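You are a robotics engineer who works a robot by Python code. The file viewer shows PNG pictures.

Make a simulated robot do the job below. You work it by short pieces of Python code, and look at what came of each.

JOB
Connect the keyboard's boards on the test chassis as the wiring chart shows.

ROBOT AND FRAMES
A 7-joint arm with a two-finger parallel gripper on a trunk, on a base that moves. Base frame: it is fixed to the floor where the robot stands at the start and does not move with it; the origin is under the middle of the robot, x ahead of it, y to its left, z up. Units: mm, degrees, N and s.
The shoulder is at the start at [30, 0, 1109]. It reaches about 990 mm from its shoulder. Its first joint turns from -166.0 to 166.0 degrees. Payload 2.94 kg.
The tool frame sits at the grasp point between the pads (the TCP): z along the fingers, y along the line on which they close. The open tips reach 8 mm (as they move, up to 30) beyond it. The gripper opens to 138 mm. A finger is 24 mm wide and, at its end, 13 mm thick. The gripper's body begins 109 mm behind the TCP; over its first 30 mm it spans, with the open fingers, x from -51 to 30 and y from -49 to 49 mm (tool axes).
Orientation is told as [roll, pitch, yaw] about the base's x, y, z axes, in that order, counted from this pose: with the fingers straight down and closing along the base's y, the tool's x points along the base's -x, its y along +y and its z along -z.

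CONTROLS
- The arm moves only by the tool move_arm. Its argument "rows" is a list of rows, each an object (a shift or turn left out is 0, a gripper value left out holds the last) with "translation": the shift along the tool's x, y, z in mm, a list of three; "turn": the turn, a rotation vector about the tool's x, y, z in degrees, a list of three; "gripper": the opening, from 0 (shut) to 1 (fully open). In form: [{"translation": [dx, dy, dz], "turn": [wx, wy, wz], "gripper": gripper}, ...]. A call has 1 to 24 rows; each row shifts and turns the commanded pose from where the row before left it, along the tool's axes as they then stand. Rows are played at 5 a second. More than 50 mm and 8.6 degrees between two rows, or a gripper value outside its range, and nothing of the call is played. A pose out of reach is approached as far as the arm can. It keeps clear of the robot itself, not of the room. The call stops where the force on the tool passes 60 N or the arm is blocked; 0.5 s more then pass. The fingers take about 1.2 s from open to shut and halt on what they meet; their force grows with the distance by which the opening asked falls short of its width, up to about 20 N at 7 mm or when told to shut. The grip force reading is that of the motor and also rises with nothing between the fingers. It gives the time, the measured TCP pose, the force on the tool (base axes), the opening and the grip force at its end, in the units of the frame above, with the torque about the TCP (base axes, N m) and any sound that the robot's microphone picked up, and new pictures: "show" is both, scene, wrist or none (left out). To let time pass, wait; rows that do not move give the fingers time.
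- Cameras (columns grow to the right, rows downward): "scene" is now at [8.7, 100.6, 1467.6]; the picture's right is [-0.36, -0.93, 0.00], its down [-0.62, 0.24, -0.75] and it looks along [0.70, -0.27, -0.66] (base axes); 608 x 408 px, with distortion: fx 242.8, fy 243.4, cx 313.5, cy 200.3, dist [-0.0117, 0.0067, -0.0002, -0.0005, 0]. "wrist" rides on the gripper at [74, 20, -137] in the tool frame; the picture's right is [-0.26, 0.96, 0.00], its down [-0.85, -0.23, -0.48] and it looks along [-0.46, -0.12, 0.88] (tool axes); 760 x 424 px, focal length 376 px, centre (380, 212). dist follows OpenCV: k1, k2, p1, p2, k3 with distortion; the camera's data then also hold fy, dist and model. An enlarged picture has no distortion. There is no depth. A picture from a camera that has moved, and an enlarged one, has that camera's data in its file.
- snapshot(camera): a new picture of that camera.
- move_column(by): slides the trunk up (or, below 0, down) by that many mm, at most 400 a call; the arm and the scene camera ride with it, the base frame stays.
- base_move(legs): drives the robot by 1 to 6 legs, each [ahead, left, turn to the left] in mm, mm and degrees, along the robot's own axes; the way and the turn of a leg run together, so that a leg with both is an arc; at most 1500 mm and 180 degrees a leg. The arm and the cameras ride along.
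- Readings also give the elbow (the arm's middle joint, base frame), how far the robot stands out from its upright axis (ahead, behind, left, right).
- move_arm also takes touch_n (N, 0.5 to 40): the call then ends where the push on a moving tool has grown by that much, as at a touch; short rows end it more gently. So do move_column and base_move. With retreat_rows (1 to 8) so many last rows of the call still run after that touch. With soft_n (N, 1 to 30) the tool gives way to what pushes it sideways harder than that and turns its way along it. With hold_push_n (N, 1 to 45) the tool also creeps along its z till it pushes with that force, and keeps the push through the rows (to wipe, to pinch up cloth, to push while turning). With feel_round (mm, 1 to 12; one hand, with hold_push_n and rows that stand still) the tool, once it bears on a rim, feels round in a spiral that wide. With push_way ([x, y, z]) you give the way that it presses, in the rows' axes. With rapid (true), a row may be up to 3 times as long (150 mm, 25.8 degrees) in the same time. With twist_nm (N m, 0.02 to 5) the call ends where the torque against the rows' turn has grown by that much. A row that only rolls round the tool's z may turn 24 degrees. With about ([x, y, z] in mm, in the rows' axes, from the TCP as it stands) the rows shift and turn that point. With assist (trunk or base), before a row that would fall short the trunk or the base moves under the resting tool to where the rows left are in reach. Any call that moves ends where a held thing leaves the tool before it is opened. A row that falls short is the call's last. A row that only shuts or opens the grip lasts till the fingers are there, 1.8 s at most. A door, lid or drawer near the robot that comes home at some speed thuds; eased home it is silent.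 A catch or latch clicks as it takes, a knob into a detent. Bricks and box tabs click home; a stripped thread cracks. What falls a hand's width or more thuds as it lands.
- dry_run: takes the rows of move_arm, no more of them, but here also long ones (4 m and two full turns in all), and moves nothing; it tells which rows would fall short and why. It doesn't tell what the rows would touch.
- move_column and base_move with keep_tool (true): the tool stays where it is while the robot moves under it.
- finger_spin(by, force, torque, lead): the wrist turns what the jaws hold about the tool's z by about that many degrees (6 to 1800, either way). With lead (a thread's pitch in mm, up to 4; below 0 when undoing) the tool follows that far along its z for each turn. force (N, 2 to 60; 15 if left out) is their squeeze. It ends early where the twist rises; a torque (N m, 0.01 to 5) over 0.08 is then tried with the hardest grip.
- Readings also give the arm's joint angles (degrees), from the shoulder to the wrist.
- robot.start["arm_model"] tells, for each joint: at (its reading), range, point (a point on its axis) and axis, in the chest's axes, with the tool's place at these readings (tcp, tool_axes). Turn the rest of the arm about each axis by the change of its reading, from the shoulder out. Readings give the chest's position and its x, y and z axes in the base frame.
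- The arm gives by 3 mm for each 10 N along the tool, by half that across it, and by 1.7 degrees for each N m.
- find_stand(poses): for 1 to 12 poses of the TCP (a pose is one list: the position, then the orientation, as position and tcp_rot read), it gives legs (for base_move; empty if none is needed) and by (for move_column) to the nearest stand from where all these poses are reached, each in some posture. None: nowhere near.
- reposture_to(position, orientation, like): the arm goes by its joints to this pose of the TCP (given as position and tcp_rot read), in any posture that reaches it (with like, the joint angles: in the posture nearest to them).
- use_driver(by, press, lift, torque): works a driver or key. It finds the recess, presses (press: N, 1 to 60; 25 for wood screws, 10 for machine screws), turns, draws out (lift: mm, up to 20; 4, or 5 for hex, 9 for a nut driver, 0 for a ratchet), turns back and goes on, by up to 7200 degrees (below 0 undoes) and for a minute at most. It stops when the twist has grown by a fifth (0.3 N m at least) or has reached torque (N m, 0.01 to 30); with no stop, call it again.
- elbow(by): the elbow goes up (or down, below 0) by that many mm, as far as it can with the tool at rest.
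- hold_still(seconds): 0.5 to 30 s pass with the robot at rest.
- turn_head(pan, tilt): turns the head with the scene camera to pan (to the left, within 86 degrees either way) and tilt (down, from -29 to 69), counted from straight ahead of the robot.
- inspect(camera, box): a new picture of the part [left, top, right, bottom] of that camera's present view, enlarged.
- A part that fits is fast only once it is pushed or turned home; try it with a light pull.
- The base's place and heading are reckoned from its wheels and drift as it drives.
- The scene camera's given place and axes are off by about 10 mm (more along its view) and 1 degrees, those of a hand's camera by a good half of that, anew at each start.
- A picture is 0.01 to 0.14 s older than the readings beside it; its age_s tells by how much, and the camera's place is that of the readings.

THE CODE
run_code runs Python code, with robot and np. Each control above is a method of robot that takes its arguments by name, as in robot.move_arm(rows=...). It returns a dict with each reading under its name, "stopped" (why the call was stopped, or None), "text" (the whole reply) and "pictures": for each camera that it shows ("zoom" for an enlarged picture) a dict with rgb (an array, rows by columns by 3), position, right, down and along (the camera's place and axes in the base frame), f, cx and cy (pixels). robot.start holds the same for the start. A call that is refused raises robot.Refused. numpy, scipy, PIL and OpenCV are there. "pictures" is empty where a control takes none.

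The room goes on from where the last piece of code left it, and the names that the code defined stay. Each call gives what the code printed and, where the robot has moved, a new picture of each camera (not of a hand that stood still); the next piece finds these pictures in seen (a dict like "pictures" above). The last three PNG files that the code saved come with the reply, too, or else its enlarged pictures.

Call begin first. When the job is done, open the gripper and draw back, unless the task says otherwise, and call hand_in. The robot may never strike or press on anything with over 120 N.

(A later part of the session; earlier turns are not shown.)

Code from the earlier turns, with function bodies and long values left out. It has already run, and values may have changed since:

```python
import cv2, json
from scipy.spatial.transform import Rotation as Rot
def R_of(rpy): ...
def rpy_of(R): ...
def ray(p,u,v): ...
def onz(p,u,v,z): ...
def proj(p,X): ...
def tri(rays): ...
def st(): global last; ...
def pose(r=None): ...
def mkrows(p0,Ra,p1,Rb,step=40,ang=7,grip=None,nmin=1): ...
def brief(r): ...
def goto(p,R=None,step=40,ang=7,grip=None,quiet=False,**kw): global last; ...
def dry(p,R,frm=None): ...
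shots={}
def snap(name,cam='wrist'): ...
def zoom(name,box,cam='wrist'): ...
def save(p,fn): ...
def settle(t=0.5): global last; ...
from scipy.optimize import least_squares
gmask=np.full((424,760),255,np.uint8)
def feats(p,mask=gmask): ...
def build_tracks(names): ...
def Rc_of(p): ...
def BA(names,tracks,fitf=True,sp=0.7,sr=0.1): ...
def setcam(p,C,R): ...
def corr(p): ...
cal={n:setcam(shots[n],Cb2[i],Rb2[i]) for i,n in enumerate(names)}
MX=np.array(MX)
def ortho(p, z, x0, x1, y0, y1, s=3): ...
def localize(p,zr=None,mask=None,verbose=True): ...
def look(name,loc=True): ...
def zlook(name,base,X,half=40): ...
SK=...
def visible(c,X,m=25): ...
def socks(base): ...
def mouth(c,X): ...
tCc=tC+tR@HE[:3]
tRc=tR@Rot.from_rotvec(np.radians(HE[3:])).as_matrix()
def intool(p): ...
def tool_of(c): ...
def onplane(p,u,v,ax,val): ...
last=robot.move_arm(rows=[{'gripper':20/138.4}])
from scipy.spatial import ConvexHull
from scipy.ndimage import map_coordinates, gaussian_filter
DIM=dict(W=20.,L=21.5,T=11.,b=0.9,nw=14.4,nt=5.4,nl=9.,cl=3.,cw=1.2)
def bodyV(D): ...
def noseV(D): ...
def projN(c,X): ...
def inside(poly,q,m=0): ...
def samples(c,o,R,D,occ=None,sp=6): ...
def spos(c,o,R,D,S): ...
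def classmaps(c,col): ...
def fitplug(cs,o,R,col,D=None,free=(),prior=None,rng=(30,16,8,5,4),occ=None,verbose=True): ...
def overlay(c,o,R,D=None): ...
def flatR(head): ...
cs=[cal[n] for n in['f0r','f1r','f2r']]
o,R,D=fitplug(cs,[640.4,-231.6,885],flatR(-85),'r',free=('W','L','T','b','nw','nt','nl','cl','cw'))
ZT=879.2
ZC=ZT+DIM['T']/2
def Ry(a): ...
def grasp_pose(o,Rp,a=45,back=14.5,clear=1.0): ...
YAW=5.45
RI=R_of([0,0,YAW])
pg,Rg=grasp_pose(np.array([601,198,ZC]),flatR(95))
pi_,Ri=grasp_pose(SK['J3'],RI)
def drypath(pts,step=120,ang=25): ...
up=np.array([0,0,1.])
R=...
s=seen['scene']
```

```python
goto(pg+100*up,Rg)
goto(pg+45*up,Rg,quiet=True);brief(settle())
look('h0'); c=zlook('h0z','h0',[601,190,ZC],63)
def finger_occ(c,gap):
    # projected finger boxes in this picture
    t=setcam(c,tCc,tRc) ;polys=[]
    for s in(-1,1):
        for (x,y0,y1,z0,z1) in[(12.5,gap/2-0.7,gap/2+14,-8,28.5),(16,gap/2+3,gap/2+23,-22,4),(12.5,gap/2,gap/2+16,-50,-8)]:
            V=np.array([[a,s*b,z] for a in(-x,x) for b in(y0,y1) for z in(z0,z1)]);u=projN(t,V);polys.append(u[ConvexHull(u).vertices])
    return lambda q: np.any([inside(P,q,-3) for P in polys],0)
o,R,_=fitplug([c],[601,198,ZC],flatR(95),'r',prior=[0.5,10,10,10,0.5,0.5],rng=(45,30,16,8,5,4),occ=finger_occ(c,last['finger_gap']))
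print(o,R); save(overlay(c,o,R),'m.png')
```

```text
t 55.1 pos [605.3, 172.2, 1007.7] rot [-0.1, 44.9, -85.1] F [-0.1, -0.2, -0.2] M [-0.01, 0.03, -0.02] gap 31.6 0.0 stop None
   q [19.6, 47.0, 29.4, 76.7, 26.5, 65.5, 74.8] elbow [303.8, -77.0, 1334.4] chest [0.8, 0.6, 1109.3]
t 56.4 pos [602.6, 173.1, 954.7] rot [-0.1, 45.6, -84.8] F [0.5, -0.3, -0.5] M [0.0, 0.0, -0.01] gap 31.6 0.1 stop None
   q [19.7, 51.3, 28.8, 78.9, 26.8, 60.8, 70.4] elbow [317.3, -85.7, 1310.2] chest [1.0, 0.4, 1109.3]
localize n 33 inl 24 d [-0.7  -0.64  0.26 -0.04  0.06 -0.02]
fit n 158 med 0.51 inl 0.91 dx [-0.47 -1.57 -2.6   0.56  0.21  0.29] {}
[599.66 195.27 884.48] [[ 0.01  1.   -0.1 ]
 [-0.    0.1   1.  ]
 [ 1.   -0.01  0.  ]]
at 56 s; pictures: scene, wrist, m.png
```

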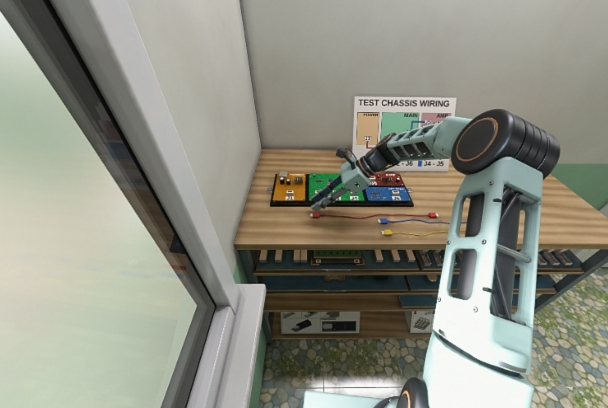

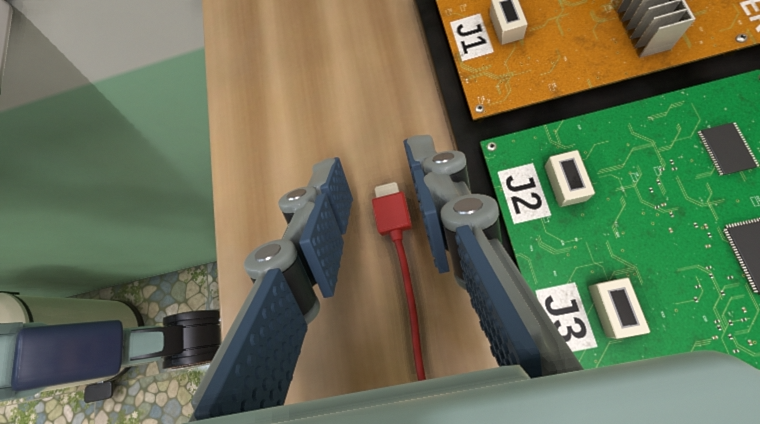

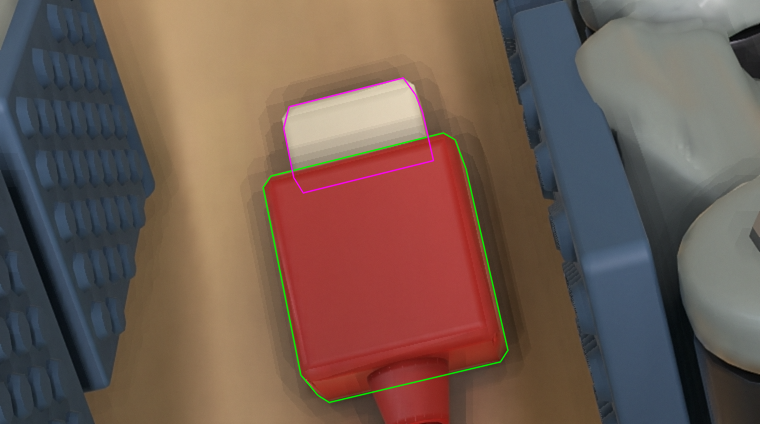

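```python
def mv(frm,p,R,step=30,ang=6,grip=None,nmin=1,wait=0.5,**kw):
    global last
    rows=mkrows(frm[0],frm[1],p,R,step,ang,grip,nmin)
    r=robot.move_arm(rows=rows,**kw); last=r
    if r['stopped']: print('STOP',r['stopped'])
    if wait: settle(wait)
    return r
def rel(d,step=30,**kw):
    p,R=pose(); return mv((p,R),p+np.array(d,float),R,step=step,**kw)
def head_of(R): return np.degrees(np.arctan2(R[1,2],R[0,2]))
def see_flat(nm,o,R,col,rng=(30,16,8,5,4),prior=[0.5,10,10,10,0.5,0.5]):
    look(nm); c=zlook(nm+'z',nm,o-R[:,2]*8,80)
    o,R,_=fitplug([c],o,R,col,prior=prior,rng=rng,occ=finger_occ(c,last['finger_gap']))
    save(overlay(c,o,R),'m.png'); return o,R
def perr(a,p,R): return a[0]-p,np.degrees(Rot.from_matrix(a[1]@R.T).as_rotvec())
po,pR=o,flatR(head_of(R))
pg,Rg=grasp_pose(po,pR)
mv(tool_of(cal['h0']),pg+7*up,Rg,step=15);brief(last)
po,pR=see_flat('h1',po,pR,'r');print(po,head_of(pR));pR=flatR(head_of(pR))
pg,Rg=grasp_pose(po,pR); print(perr(tool_of(cal['h1']),pg,Rg))
```

```text
t 57.9 pos [602.0, 170.5, 914.0] rot [0.1, 45.0, -84.3] F [0.4, 0.5, -0.3] M [-0.01, -0.02, -0.02] gap 31.6 0.0 stop None
   q [19.2, 54.8, 28.0, 79.4, 26.3, 58.0, 67.5] elbow [326.9, -85.5, 1294.1] chest [1.0, 0.4, 1109.3]
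localize n 25 inl 14 d [ 0.53 -0.53  0.25 -0.03 -0.03 -0.01]
fit n 150 med 0.5 inl 0.94 dx [-0.44 -0.01  0.21 -0.08  0.16  0.16] {}
[599.64 195.48 884.04] 95.47915196664854
(array([-0.56,  0.19,  7.02]), array([-0.1 , -0.08,  0.1 ]))
at 58 s; pictures: scene, wrist, m.png
```

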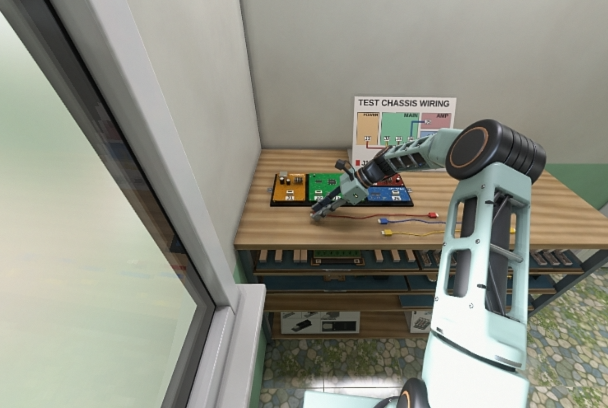

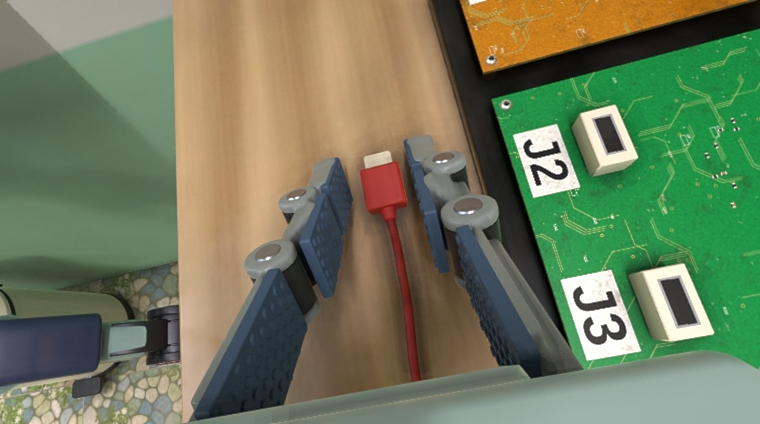

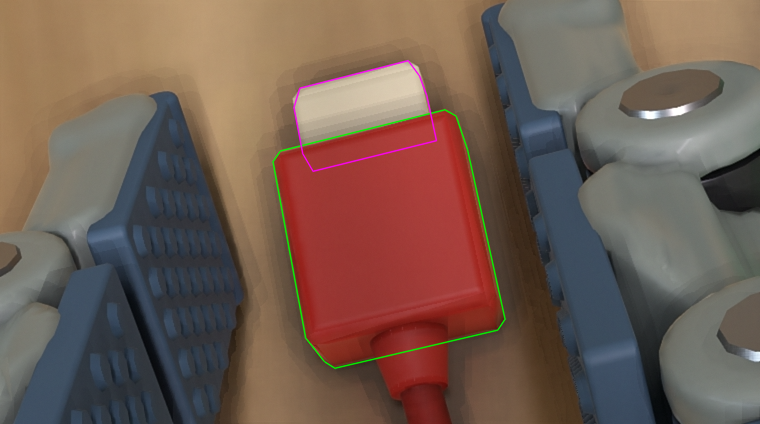

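```python
rel([0.5,-0.2,-4],step=2);brief(last)
r=rel([0,0,-7],step=0.6,touch_n=2.5);print(r['text']);brief(last)
look('h2');print(perr(tool_of(cal['h2']),pg,Rg))
```

```text
t 59.3 pos [601.5, 170.9, 910.4] rot [0.1, 45.0, -84.3] F [0.2, 0.3, -0.3] M [-0.01, 0.0, 0.04] gap 31.6 0.0 stop None
   q [19.1, 55.2, 27.9, 79.2, 26.2, 57.8, 67.4] elbow [329.3, -88.7, 1289.2] chest [1.0, 0.4, 1109.3]
STOP stopped in row 6: the force on the tool changed by as much as was asked; the commanded pose now lies on the row's line, as far along as the tool got
time_s: 61.0
position: [603.0, 171.0, 909.3]
tcp_rot: [0.0, 45.0, -84.4]
force: [1.1, 0.3, 1.4]
moment: [0.01, 0.03, 0.02]
finger_gap: 31.6
finger_force: 0.0
joint angles: [19.1, 55.4, 27.8, 79.0, 26.2, 57.9, 67.4]
elbow: [331.8, -86.3, 1291.1]
joints allow a turn about the tool's z of: [120.0, -290.0]
trunk travel left (down, up): [-331.0, 123.0]
robot x, y, heading: [-0.1, 0.3, 0.2]
stands out: [670.0, 283.0, 283.0, 283.0]
chest position: [1.0, 0.4, 1109.3]
chest axes: [[1.0, 0.0, 0.0], [0.0, 1.0, 0.0], [0.0, 0.0, 1.0]]
head pan, tilt: [5.0, 39.9]
stopped in row 6: the force on the tool changed by as much as was asked; the commanded pose now lies on the row's line, as far along as the tool got
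t 61.5 pos [603.0, 171.0, 909.3] rot [0.0, 45.0, -84.4] F [-0.6, 0.2, -0.3] M [0.0, -0.01, -0.05] gap 31.6 0.0 stop None
   q [19.0, 55.4, 27.8, 79.0, 26.2, 57.9, 67.4] elbow [330.0, -88.0, 1290.5] chest [1.0, 0.4, 1109.3]
localize n 27 inl 18 d [ 0.24  0.21 -0.22 -0.   -0.01  0.  ]
(array([0.93, 0.11, 3.18]), array([-0.07, -0.08,  0.12]))
at 62 s; pictures: scene, wrist
```

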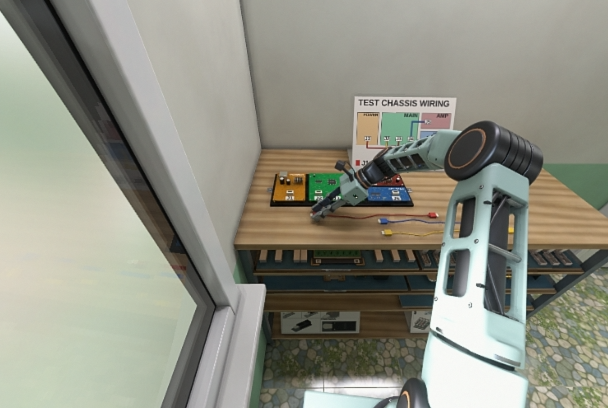

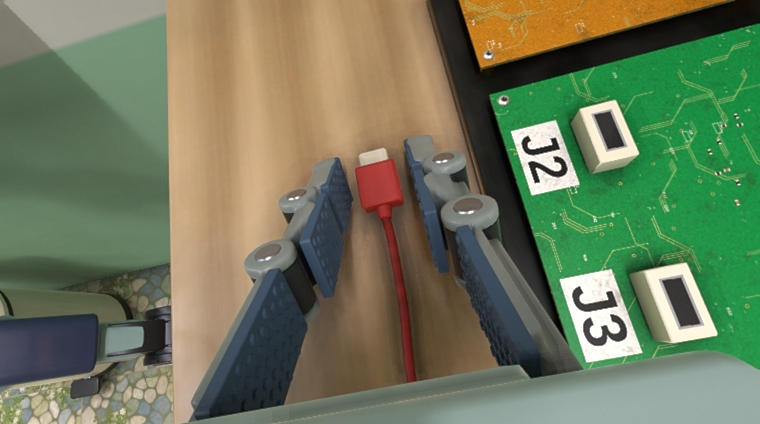

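```python
r=rel([-0.7,0,-1.5],step=0.5,wait=1.0);brief(last)
look('h3');print(tool_of(cal['h3'])[0],tool_of(cal['h2'])[0],tool_of(cal['h1'])[0])
```

```text
t 63.4 pos [602.7, 171.0, 909.2] rot [0.2, 45.0, -84.3] F [1.0, -1.2, 4.4] M [0.04, 0.05, -0.01] gap 31.6 0.0 stop None
   q [19.1, 55.4, 27.9, 79.1, 26.3, 57.7, 67.3] elbow [330.0, -88.0, 1290.5] chest [0.7, 0.2, 1109.3]
localize n 14 inl 9 d [ 0.93 -1.29  0.27 -0.05 -0.07 -0.05]
[602.99 170.79 909.54] [603.   170.24 910.39] [601.51 170.33 914.24]
at 63 s; pictures: scene, wrist
```

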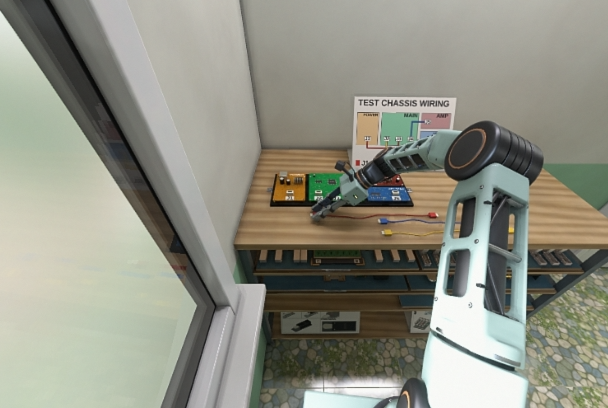

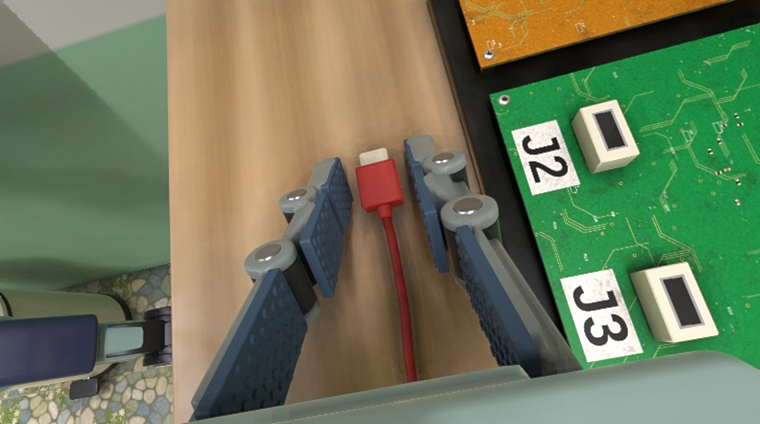

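```python
ZT=880.;ZC=885.3
def grasp_pose(o,Rp,a=45,back=14.5,clear=0.8):
    Rt=Rp@Ry(-a); c1=o+Rp@np.array([-5.3+clear,0,-back])
    return c1-Rt@np.array([-12,0,29.5]),Rt
r=rel([0.1,-1.7,2.4],step=1.2);brief(last)
last=robot.move_arm(rows=[{'gripper':25/138.4},{'gripper':21/138.4},{},{'gripper':0.0}]);brief(settle(1))
def see_hand(nm,o,R,col,rng=(24,12,6,4),prior=[3,1.5,3,2,6,2],loc=True,half=80):
    # o,R: plug pose in the tool frame
    look(nm,loc); p,Rt=tool_of(cal[nm]); zlook(nm+'z',nm,p+Rt@(o-R[:,2]*5),half)
    c=intool(shots[nm+'z'])
    o,R,_=fitplug([c],o,R,col,prior=prior,rng=rng,occ=finger_occ(c,last['finger_gap']+1))
    print('in hand',o,np.degrees(Rot.from_matrix(R).as_rotvec()))
    save(overlay(c,o,R),'m.png'); return o,R
p,Rt=pose()
ho,hR=see_hand('h4',Rt.T@(np.array([599.6,195.4,ZC])-p),Rt.T@pR,'r')
```

```text
t 64.6 pos [601.6, 170.0, 909.9] rot [0.1, 45.0, -84.4] F [0.7, 1.1, 0.4] M [-0.01, 0.01, 0.01] gap 31.6 0.0 stop None
   q [19.2, 55.2, 27.8, 79.3, 26.3, 57.9, 67.2] elbow [332.2, -88.3, 1291.7] chest [1.0, 0.4, 1109.3]
t 67.2 pos [601.6, 169.9, 909.9] rot [0.1, 45.0, -84.4] F [-0.4, -0.5, -0.7] M [0.0, 0.0, 0.0] gap 20.0 19.3 stop None
   q [19.2, 55.2, 27.8, 79.2, 26.3, 57.9, 67.2] elbow [332.2, -88.3, 1291.7] chest [1.0, 0.4, 1109.3]
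localize n 22 inl 10 d [ 0.45  0.17 -0.43 -0.03 -0.03  0.03]
fit n 77 med 0.44 inl 0.91 dx [-1.82 -0.64  1.18 -0.21  1.55  0.  ] {}
in hand [ 0.24 -0.2  37.59] [-0.22 46.55  0.17]
at 67 s; pictures: scene, wrist, m.png
```

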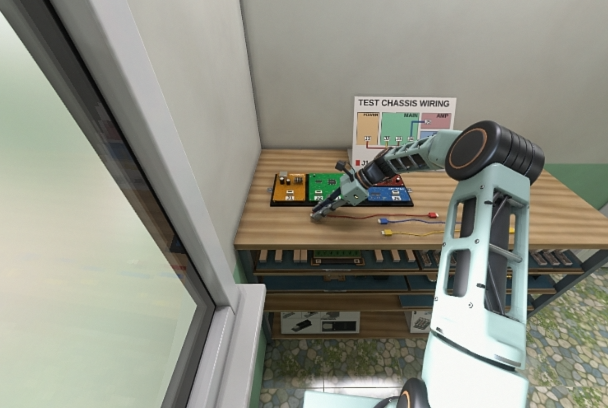

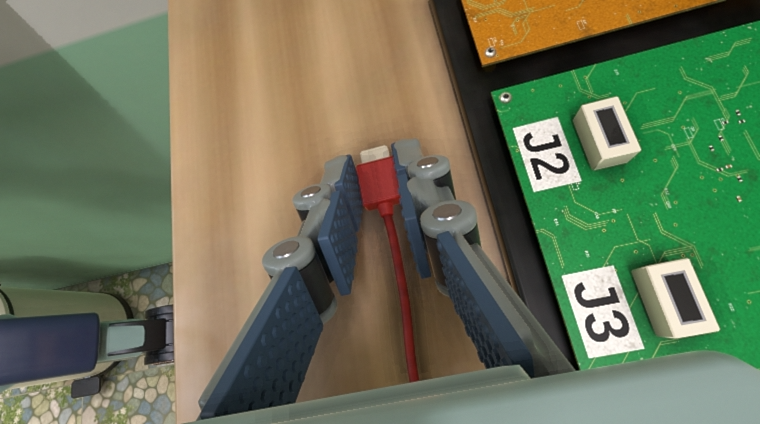

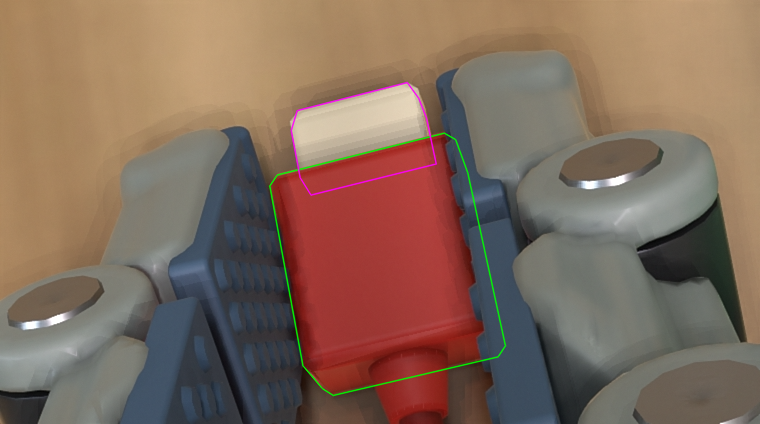

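```python
o_,R_,D_=fitplug([cal['h0z'],cal['h1z'],cal['f1r'],cal['f2r']][:2],[599.6,195.2,885.5],pR,'r',D=dict(DIM,T=11.),prior=[0.01,10,10,10,0.05,0.05],free=('W','L','T','b','nw','nl'),rng=(8,5,4))
print(o_)
o2,R2,D2=fitplug([cal[n] for n in['f0r','f1r','f2r']],[640.6,-231.7,885.5],flatR(-84.5),'r',D=dict(DIM,T=11.),prior=[5,10,10,10,0.05,0.05],free=('W','L','T','b'),rng=(8,5,4))
print(o2)
rel([0,-5,50],step=10);brief(last)
ho,hR=see_hand('h5',ho,hR,'r')
zoom('s',[270,150,490,270],'scene');save(shots['s'],'s.png')
```

```text
fit n 306 med 0.46 inl 0.95 dx [-0.    0.18 -0.31  0.01 -0.    0.  ] {'W': np.float64(19.86), 'L': np.float64(21.83), 'T': np.float64(10.76), 'b': np.float64(0.94), 'nw': np.float64(13.88), 'nl': np.float64(7.97)}
[599.81 194.9  885.5 ]
fit n 423 med 0.95 inl 0.68 dx [-0.78 -0.05  0.05  0.31  0.   -0.  ] {'W': np.float64(19.97), 'L': np.float64(21.69), 'T': np.float64(11.49), 'b': np.float64(0.94)}
[ 640.66 -231.74  884.72]
t 69.3 pos [601.3, 163.8, 960.1] rot [0.0, 45.0, -84.4] F [0.1, 0.3, 0.2] M [-0.04, 0.01, -0.01] gap 20.0 19.7 stop None
   q [19.8, 50.3, 28.0, 78.8, 26.8, 62.3, 70.0] elbow [317.4, -87.5, 1317.9] chest [1.0, 0.4, 1109.3]
localize n 40 inl 26 d [ 1.27 -0.57  0.53 -0.01 -0.12 -0.08]
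fit n 78 med 0.43 inl 0.92 dx [-1.09 -0.11  0.49  0.04  0.42  0.13] {}
in hand [-0.16 -0.32 38.72] [-0.13 46.97  0.27]
at 69 s; pictures: scene, wrist, m.png, s.png
```

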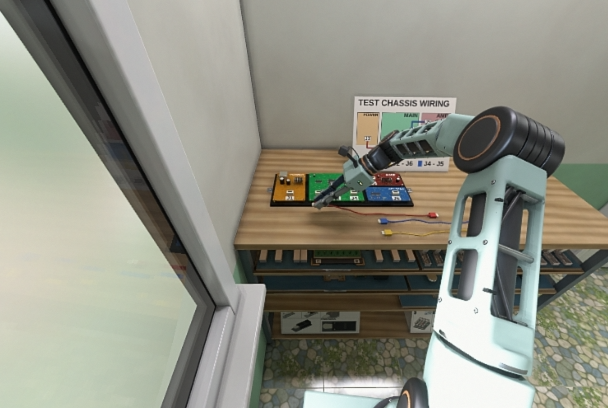

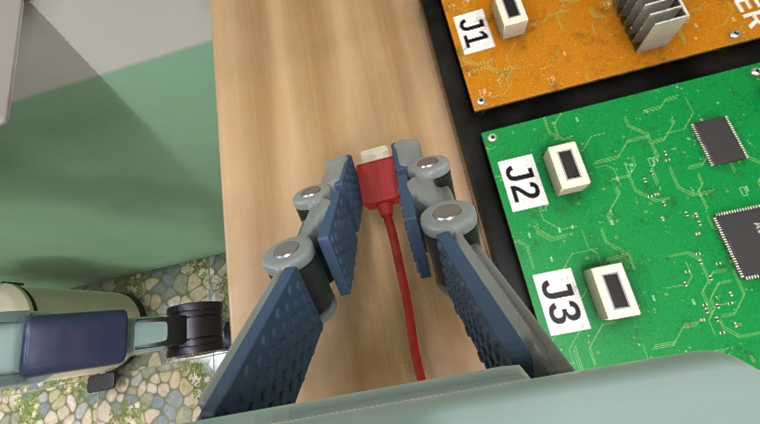

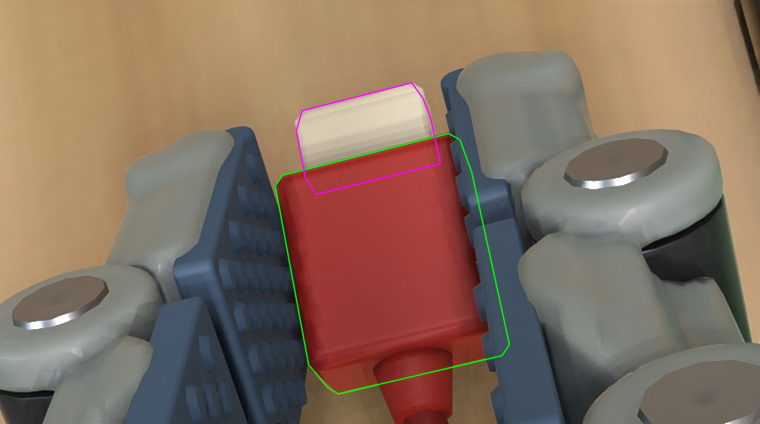

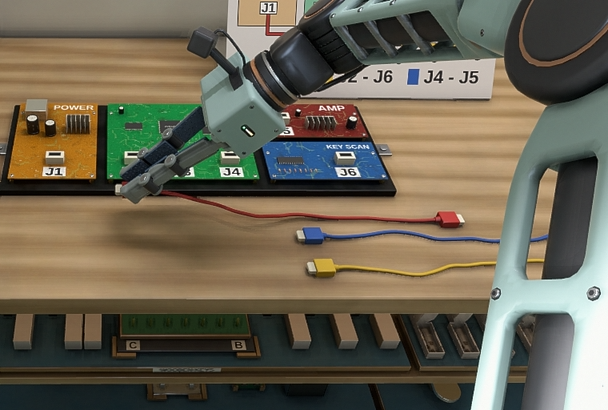

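```python
DIM.update(W=19.86,L=21.83,T=10.76,b=0.94,nw=13.88,nl=7.97); ZC=885.5
Rt=R_of([0.1,45,-84.4]); ho=Rt.T@(np.array([599.8,194.9,885.5])-[601.6,169.9,910.3]); hR=Ry(45); print(ho)
c=intool(shots['h5z'])
ho,hR,_=fitplug([c],ho,hR,'r',prior=[0.4,1.5,2,1,1,1],rng=(16,8,5,4),occ=finger_occ(c,21)); print(ho,np.degrees(Rot.from_matrix(hR).as_rotvec()))
def tool_for(o,Rp): 
    Rt=Rp@hR.T; return o-Rt@ho,Rt
def plug_now(t=None):
    p,Rt=t or pose(); return p+Rt@ho,Rt@hR
GP=np.array([[x,y,z] for x in(-55,32) for y in(-49,49) for z in(-109,-190)]+[[x,y,z] for x in(55,100) for y in(0,45) for z in(-125,-170)]+[[x,y,30] for x in(-12,12) for y in(-23,23)])
def carry(wps,step=15,ang=5,run=True,frm=None,**kw):
    global last
    t=frm or pose(); o0,Ra=plug_now(t); rows=[]; zmin=1e9
    for o1,Rb in wps:
        o1=np.array(o1,float); rv=Rot.from_matrix(Ra.T@Rb).as_rotvec()
        n=max(1,int(np.ceil(np.linalg.norm(o1-o0)/step)),int(np.ceil(np.degrees(np.linalg.norm(rv))/ang)))
        for i in range(1,n+1):
            t1=tool_for(o0+(o1-o0)*i/n,Ra@Rot.from_rotvec(rv*i/n).as_matrix())
            rows+=mkrows(t[0],t[1],t1[0],t1[1],49,8.5); t=t1
            zmin=min(zmin,(GP@t[1].T+t[0])[:,2].min())
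        o0,Ra=o1,Rb
    print('rows',len(rows),'zmin',round(zmin,1))
    if not run: return rows
    for i in range(0,len(rows),24):
        last=robot.move_arm(rows=rows[i:i+24],**kw)
        if last['stopped']: print('STOP',last['stopped']);break
    brief(settle())
rows=carry([([620,135,965],RI)],ang=6,run=False);print(robot.dry_run(rows=rows[:24])['text'])
carry([([620,135,965],RI)],ang=6)
zoom('s',[250,130,490,270],'scene');save(shots['s'],'s.png')
```

```text
[ 0.18  0.59 35.25]
fit n 75 med 0.47 inl 0.93 dx [-0.08 -0.56  0.99  0.06  0.11  0.16] {}
[ 0.82  0.03 36.01] [ 0.12 45.11  0.13]
rows 21 zmin 931.3
every row is in reach
rows 21 zmin 931.3
t 74.6 pos [594.9, 132.0, 991.9] rot [-0.2, -45.4, 5.8] F [-0.2, -0.8, 0.3] M [0.07, 0.01, -0.01] gap 20.0 19.5 stop None
   q [-55.8, 25.3, -45.0, 123.6, -42.2, -9.9, 59.8] elbow [146.5, 130.8, 1425.5] chest [1.0, 0.4, 1109.3]
at 75 s; pictures: scene, wrist, s.png
```

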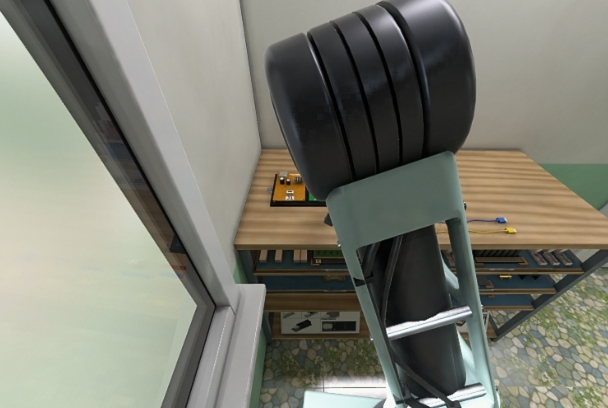

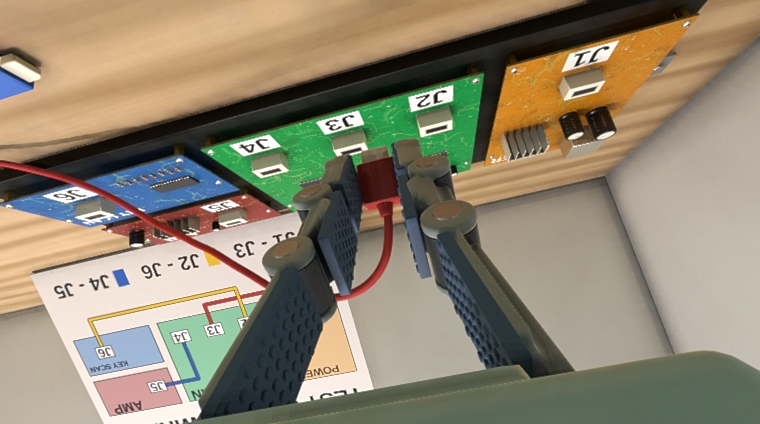

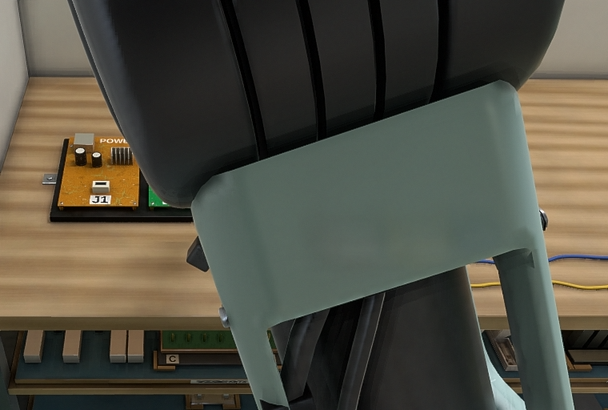

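```python
ZB=float(np.median(MX[(MX[:,2]>899)&(MX[:,2]<904),2]));print(ZB)
# mosaic of the boards' plane
X0,X1,Y0,Y1,SS=640,860,-170,370,3
refs=['c1','c2','c3','c4','c5','c7','c8','d1','e0','e3','e4']
gm=np.dstack([cv2.erode(gmask,np.ones((9,9),np.uint8))]*3)
stack=[];wt=[]
for n in refs:
    stack.append(ortho(cal[n],ZB,X0,X1,Y0,Y1,SS).astype(float)); wt.append(ortho(dict(cal[n],rgb=gm),ZB,X0,X1,Y0,Y1,SS)[...,0]>250)
stack=np.array(stack);wt=np.array(wt);stack[~wt]=np.nan
import warnings; warnings.simplefilter('ignore')
MOS=np.nan_to_num(np.nanmedian(stack,0)).astype(np.uint8)
save(MOS,'mos.png')
carry([(SK['J3']+[0,0,40],RI),(SK['J3']+[0,0,16],RI)],step=10)
```

```text
901.7278029943307
rows 12 zmin 926.3
t 78.5 pos [676.5, 115.3, 956.0] rot [0.6, -44.9, 5.4] F [0.5, 0.1, -0.1] M [0.0, 0.04, 0.01] gap 20.0 20.0 stop None
   q [-33.0, 34.4, -26.6, 109.3, -50.7, -9.3, 64.4] elbow [230.1, 110.7, 1391.5] chest [1.0, 0.4, 1109.3]
at 78 s; pictures: scene, wrist, mos.png
```

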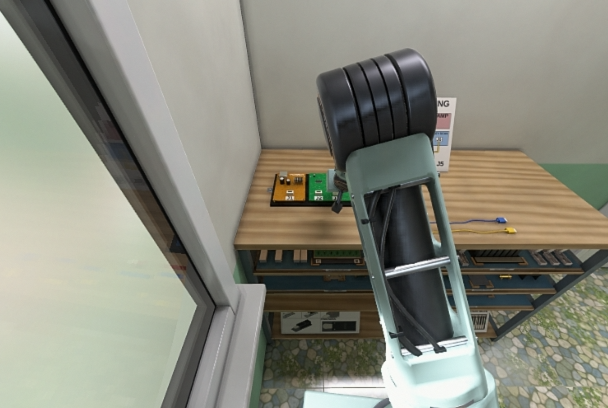

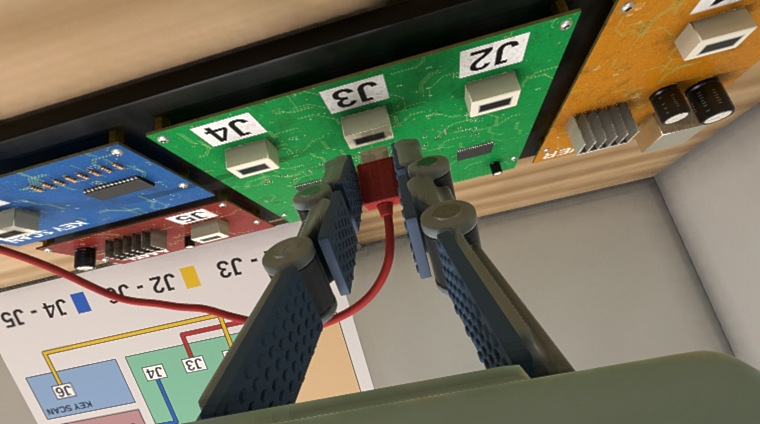

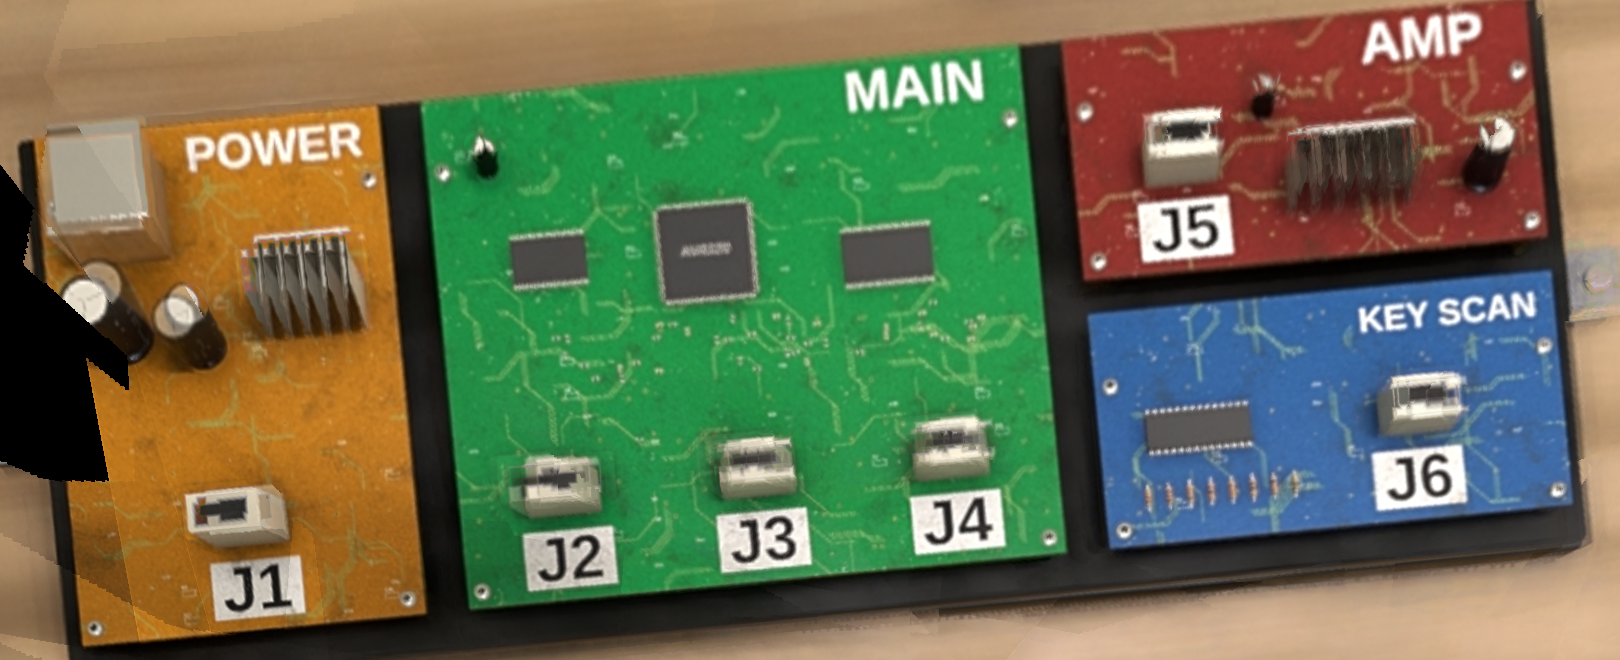

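```python
MM=np.zeros(MOS.shape[:2],np.uint8)
for P in [[(60,400),(400,380),(432,620),(75,655)],[(170,115),(385,100),(392,215),(175,215)],[(420,95),(1025,40),(1072,560),(465,615)],[(1058,38),(1535,0),(1580,510),(1105,555)]]: cv2.fillPoly(MM,[np.array(P)],255)
for (a,b,c_,d) in [(175,470,300,552),(500,440,612,520),(705,425,805,502),(900,405,1000,483),(1368,360,1478,440),(1130,95,1232,190),(1240,60,1430,215),(1455,105,1525,200),(465,125,505,185),(500,220,595,295),(648,190,765,310),(835,215,940,295),(1138,395,1305,520)]: MM[b:d,a:c_]=0
MG=cv2.cvtColor(MOS,cv2.COLOR_RGB2GRAY).astype(np.float32)
def render(c,img,ss=2):
    H,W=c['rgb'].shape[:2]
    U,V=np.meshgrid((np.arange(W*ss)+.5)/ss-.5,(np.arange(H*ss)+.5)/ss-.5)
    d=c['along']+((U-c['cx'])/c['f'])[...,None]*c['right']+((V-c['cy'])/c['f'])[...,None]*c['down']
    t=(ZB-c['position'][2])/d[...,2];t[t<0]=1e5
    x=c['position'][0]+t*d[...,0];y=c['position'][1]+t*d[...,1]
    o=cv2.remap(img,((Y1-y)*SS).astype(np.float32),((X1-x)*SS).astype(np.float32),cv2.INTER_LINEAR)
    return cv2.resize(o,(W,H),interpolation=cv2.INTER_AREA)
def localize(p,verbose=True,**k):
    c=corr(p);R_=Rc_of(c);C_=c['position'].copy();x=np.zeros(6);g=cv2.cvtColor(p['rgb'],cv2.COLOR_RGB2GRAY).astype(np.float32);h=6
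    cc=c
    for s_ in (6,2):
        ren=render(cc,MG);m=cv2.erode((render(cc,MM,1)>250).astype(np.uint8),np.ones((2*h-3,2*h-3),np.uint8))
        m[:h+s_+1]=0;m[-h-s_-1:]=0;m[:,:h+s_+1]=0;m[:,-h-s_-1:]=0
        pts=cv2.goodFeaturesToTrack(ren,400,0.004,5,mask=m,blockSize=7)
        X=[];U=[]
        for u,v in (pts[:,0].astype(int) if pts is not None else []):
            r=cv2.matchTemplate(g[v-h-s_:v+h+s_+1,u-h-s_:u+h+s_+1],ren[v-h:v+h+1,u-h:u+h+1],cv2.TM_CCOEFF_NORMED)
            j,i=np.unravel_index(r.argmax(),r.shape)
            if r[j,i]<0.8 or not(0<i<2*s_ and 0<j<2*s_): continue
            di=0.5*(r[j,i-1]-r[j,i+1])/(r[j,i-1]-2*r[j,i]+r[j,i+1]-1e-9);dj=0.5*(r[j-1,i]-r[j+1,i])/(r[j-1,i]-2*r[j,i]+r[j+1,i]-1e-9)
            X.append(onz(cc,u,v,ZB));U.append([u+i-s_+di,v+j-s_+dj])
        if len(X)<10:
            if verbose: print('localize: few',len(X))
            return cc,x
        X=np.array(X);U=np.array(U)
        def f(x):
            R=Rot.from_rotvec(np.radians(x[3:])).as_matrix()@R_; q=(X-C_-x[:3])@R
            return (c['f']*q[:,:2]/q[:,2:]+[c['cx'],c['cy']]-U)
        for s in [3,1,0.5,0.4]:
            e=np.linalg.norm(f(x),axis=1); w=1/(1+(e/s)**2)
            x=least_squares(lambda x:np.r_[(f(x)*w[:,None]).ravel()/0.4,x[:3]/0.7,x[3:]/0.1],x).x
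        cc=setcam(c,C_+x[:3],Rot.from_rotvec(np.radians(x[3:])).as_matrix()@R_)
    e=np.linalg.norm(f(x),axis=1)
    if verbose: print('localize n',len(X),'inl',(e<0.6).sum(),'d',x)
    return cc,x
CH=Rot.from_euler('z',YAW,degrees=True).as_matrix()
def check(nm,j,col,refit=True,half=63):
    global ho,hR
    look(nm); t=tool_of(cal[nm]); o,Rp=plug_now(t)
    c=zlook(nm+'z',nm,o+Rp[:,2]*0,half)
    if refit:
        ct=intool(shots[nm+'z'])
        o2,R2,_=fitplug([ct],ho,hR,col,prior=[0.3,1.5,1.5,1,1,1],rng=(12,6,4),occ=finger_occ(ct,21))
    tip=o+Rp[:,2]*8
    print('tip-mouth (chassis axes)',CH.T@(tip-SK[j]),'rot err',np.degrees(Rot.from_matrix(Rp@RI.T).as_rotvec()))
    im=overlay(c,o,Rp)
    M=np.array([[a,b,0] for a,b in[(-3.85,-8.33),(-3.85,8.33),(3.85,8.33),(3.85,-8.33)]])@CH.T+SK[j]
    cv2.polylines(im,[np.round(projN(c,M)*16).astype(np.int32)],True,(0,255,255),1,cv2.LINE_AA,4)
    save(np.vstack([im[::-1,::-1],c['rgb'][::-1,::-1]]),'m.png'); return t
t=check('i0','J3','r')
```

```text
localize n 134 inl 130 d [ 0.08 -1.3  -1.31 -0.03  0.07 -0.  ]
fit n 91 med 0.53 inl 0.81 dx [ 0.08  0.16  0.   -0.23  1.32 -0.03] {}
tip-mouth (chassis axes) [-1.56  1.05  7.57] rot err [0.24 0.36 0.11]
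at 78 s; pictures: m.png
```

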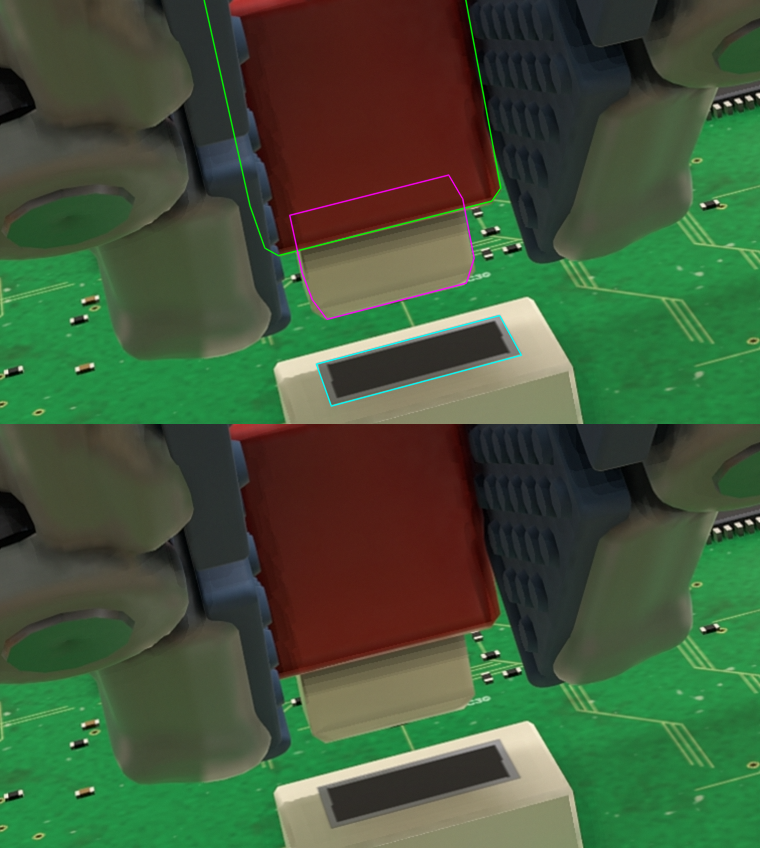

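```python
def align(nm,j,col,h,t,n=3,tol=0.3):
    for k in range(n):
        p,R=tool_for(SK[j]+[0,0,8+h],RI)
        mv(t,p,R,step=3,nmin=2)
        t=check('%s_%d'%(nm,k),j,col,refit=False)
        o,Rp=plug_now(t); e=o+8*Rp[:,2]-SK[j]
        if np.linalg.norm(e[:2])<tol: break
    brief(last); return t
t=align('i1','J3','r',1.5,t)
```

```text
localize n 140 inl 137 d [-0.38 -0.86 -0.06 -0.07  0.06  0.01]
tip-mouth (chassis axes) [ 0.6  -0.42  2.21] rot err [-0.22 -0.18  0.09]
localize n 127 inl 120 d [-1.04  0.32  1.05 -0.    0.02 -0.08]
tip-mouth (chassis axes) [-0.34 -0.48  1.18] rot err [-0.22 -0.2   0.08]
localize n 124 inl 118 d [-0.32  0.04  0.89 -0.02  0.04 -0.01]
tip-mouth (chassis axes) [0.32 0.81 1.47] rot err [ 0.3  -0.16 -0.44]
t 82.2 pos [677.6, 116.3, 948.7] rot [0.5, -45.3, 4.8] F [0.4, -0.5, -0.3] M [0.0, -0.01, -0.01] gap 20.0 19.8 stop None
   q [-35.5, 36.1, -29.5, 109.4, -47.6, -11.0, 63.3] elbow [230.3, 123.6, 1386.4] chest [1.0, 0.4, 1109.3]
at 82 s; pictures: scene, wrist, m.png
```

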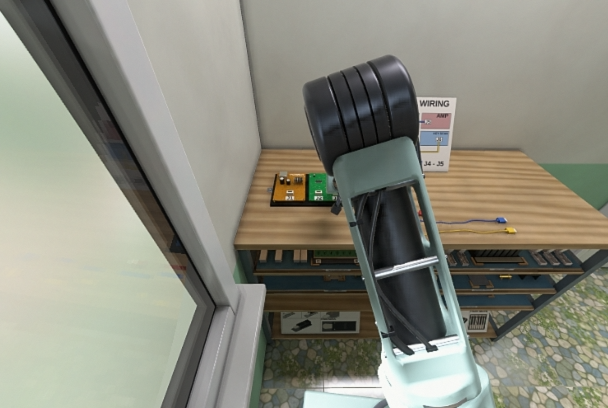

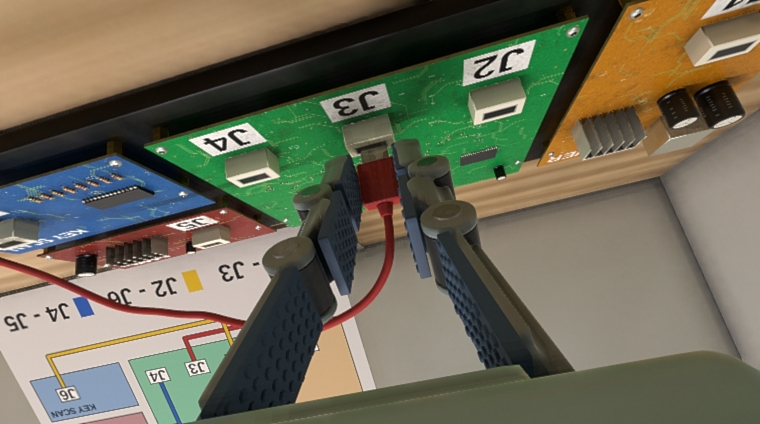

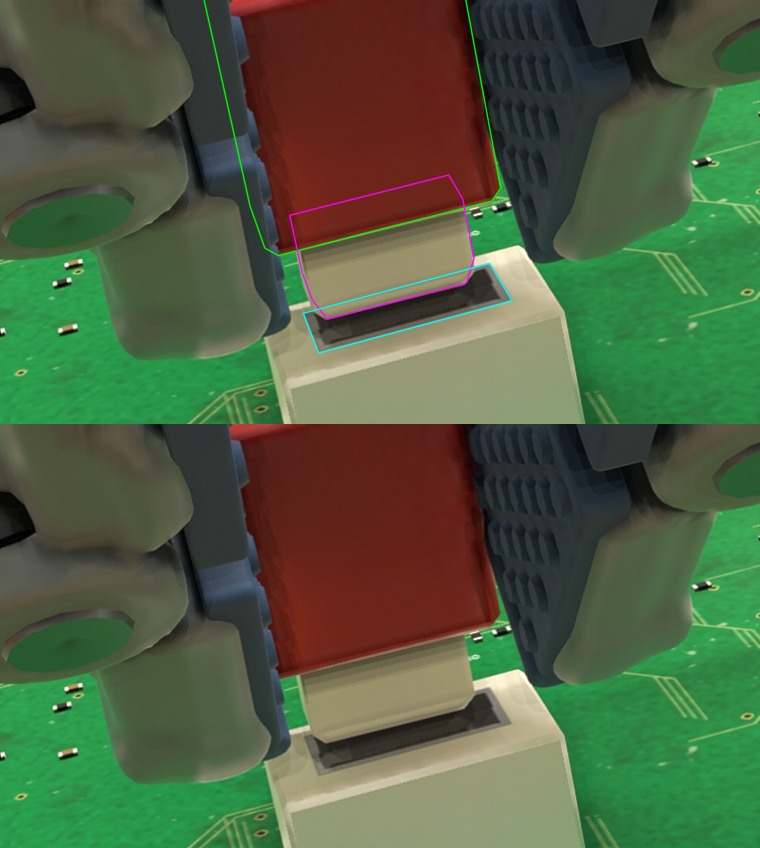

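```python
r=rel([-0.1,-0.5,-1],step=1)
r=rel([0,0,-5],step=0.5,touch_n=4);print(r['force']);brief(last)
t=check('i2','J3','r',refit=False)
```

```text
STOP stopped in row 10: the force on the tool changed by as much as was asked; the commanded pose now lies on the row's line, as far along as the tool got
[0.8, 0.0, 0.8]
t 86.1 pos [677.0, 114.6, 945.9] rot [0.4, -44.9, 4.9] F [0.7, -0.9, -0.4] M [0.02, -0.01, -0.03] gap 20.0 20.1 stop None
   q [-34.6, 36.2, -28.5, 109.2, -48.1, -10.6, 63.5] elbow [235.1, 120.7, 1383.2] chest [1.0, 0.4, 1109.3]
localize n 116 inl 112 d [ 0.07  0.39  0.17 -0.1   0.02  0.03]
tip-mouth (chassis axes) [ 0.    0.59 -1.86] rot err [ 0.28  0.27 -0.43]
at 86 s; pictures: scene, wrist, m.png
```

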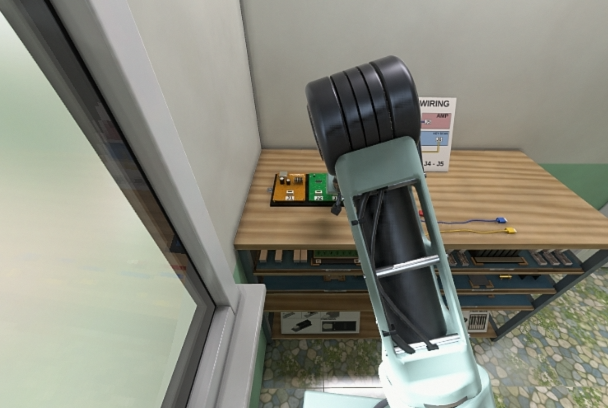

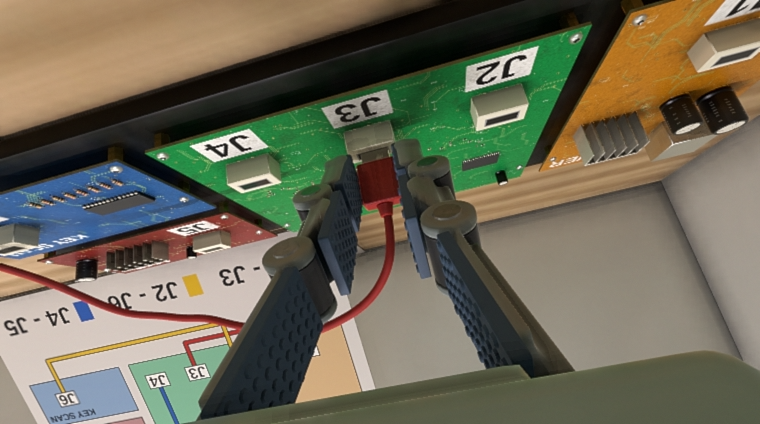

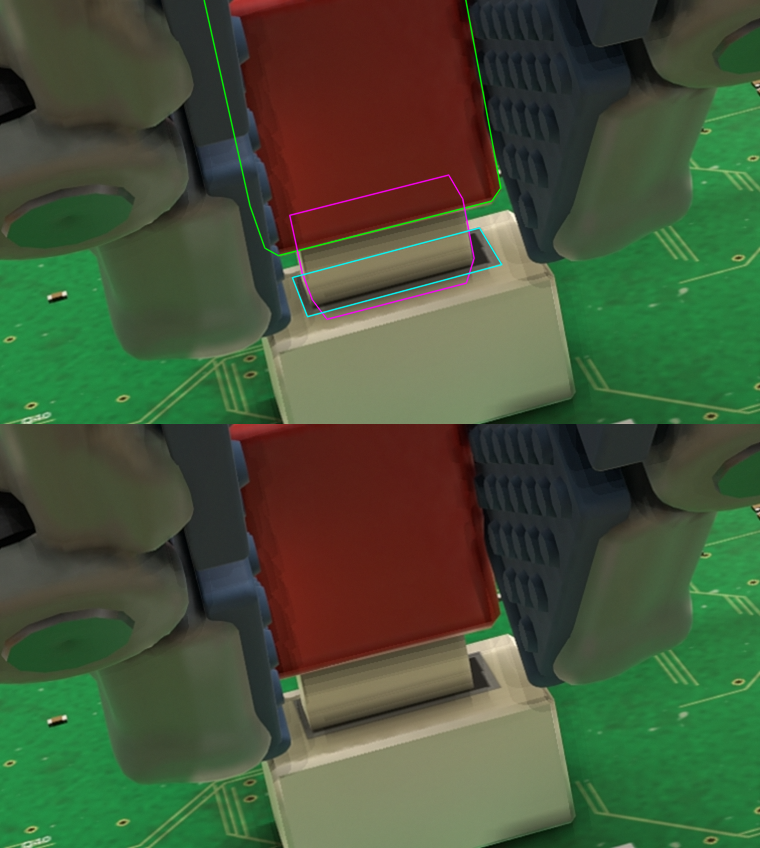

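```python
def depth(nm,j):
    p=snap(nm); cal[nm]=localize(p,verbose=False)[0]; o,Rp=plug_now(tool_of(cal[nm]))
    return CH.T@(o+8*Rp[:,2]-SK[j]),np.degrees(Rot.from_matrix(Rp@RI.T).as_rotvec())
def sounds(r): 
    return [l for l in r['text'].split('\n') if any(w in l.lower() for w in('sound','click','heard','thud','snap'))]
def push(j,d,wait=0.8):
    r=rel(CH@np.array(d,float),step=0.75,wait=wait); e,a=depth('tmp',j)
    print('F',CH.T@last['force'],'M',last['moment'],'tip',e,'rot',a,'gap',last['finger_gap'],sounds(r),sounds(last)); return e
push('J3',[0,-0.5,0])
for i in range(4):
    e=push('J3',[0,0,-1.5])
    if last['force'][2]>14: break
t=check('i3','J3','r')
```

```text
F [ 1.28 -0.22  0.3 ] M [0.02, -0.03, 0.0] tip [ 0.03  0.58 -1.88] rot [ 0.28  0.28 -0.42] gap 20.0 [] []
F [-2.2   0.11  3.5 ] M [0.03, -0.01, 0.03] tip [ 0.07  0.57 -1.89] rot [ 0.32  0.23 -0.44] gap 20.0 [] []
F [-1.49 -0.86  5.3 ] M [0.0, -0.08, -0.02] tip [ 0.01  0.63 -1.87] rot [ 0.33  0.17 -0.44] gap 20.0 [] []
F [-4.03 -0.12  8.4 ] M [0.01, -0.09, -0.01] tip [-0.01  0.55 -2.3 ] rot [ 0.4  -0.02 -0.38] gap 20.0 [] []
F [-2.99  0.28  8.5 ] M [-0.02, -0.09, 0.01] tip [ 0.11  0.05 -3.45] rot [ 0.35 -0.07 -0.43] gap 20.0 [] []
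localize n 116 inl 108 d [-0.14  0.17  0.36 -0.06 -0.03 -0.06]
fit n 76 med 0.47 inl 0.99 dx [0.03 0.09 0.01 0.04 1.02 0.01] {}
tip-mouth (chassis axes) [ 0.11  0.05 -3.44] rot err [ 0.35 -0.07 -0.43]
at 93 s; pictures: scene, wrist, m.png
```

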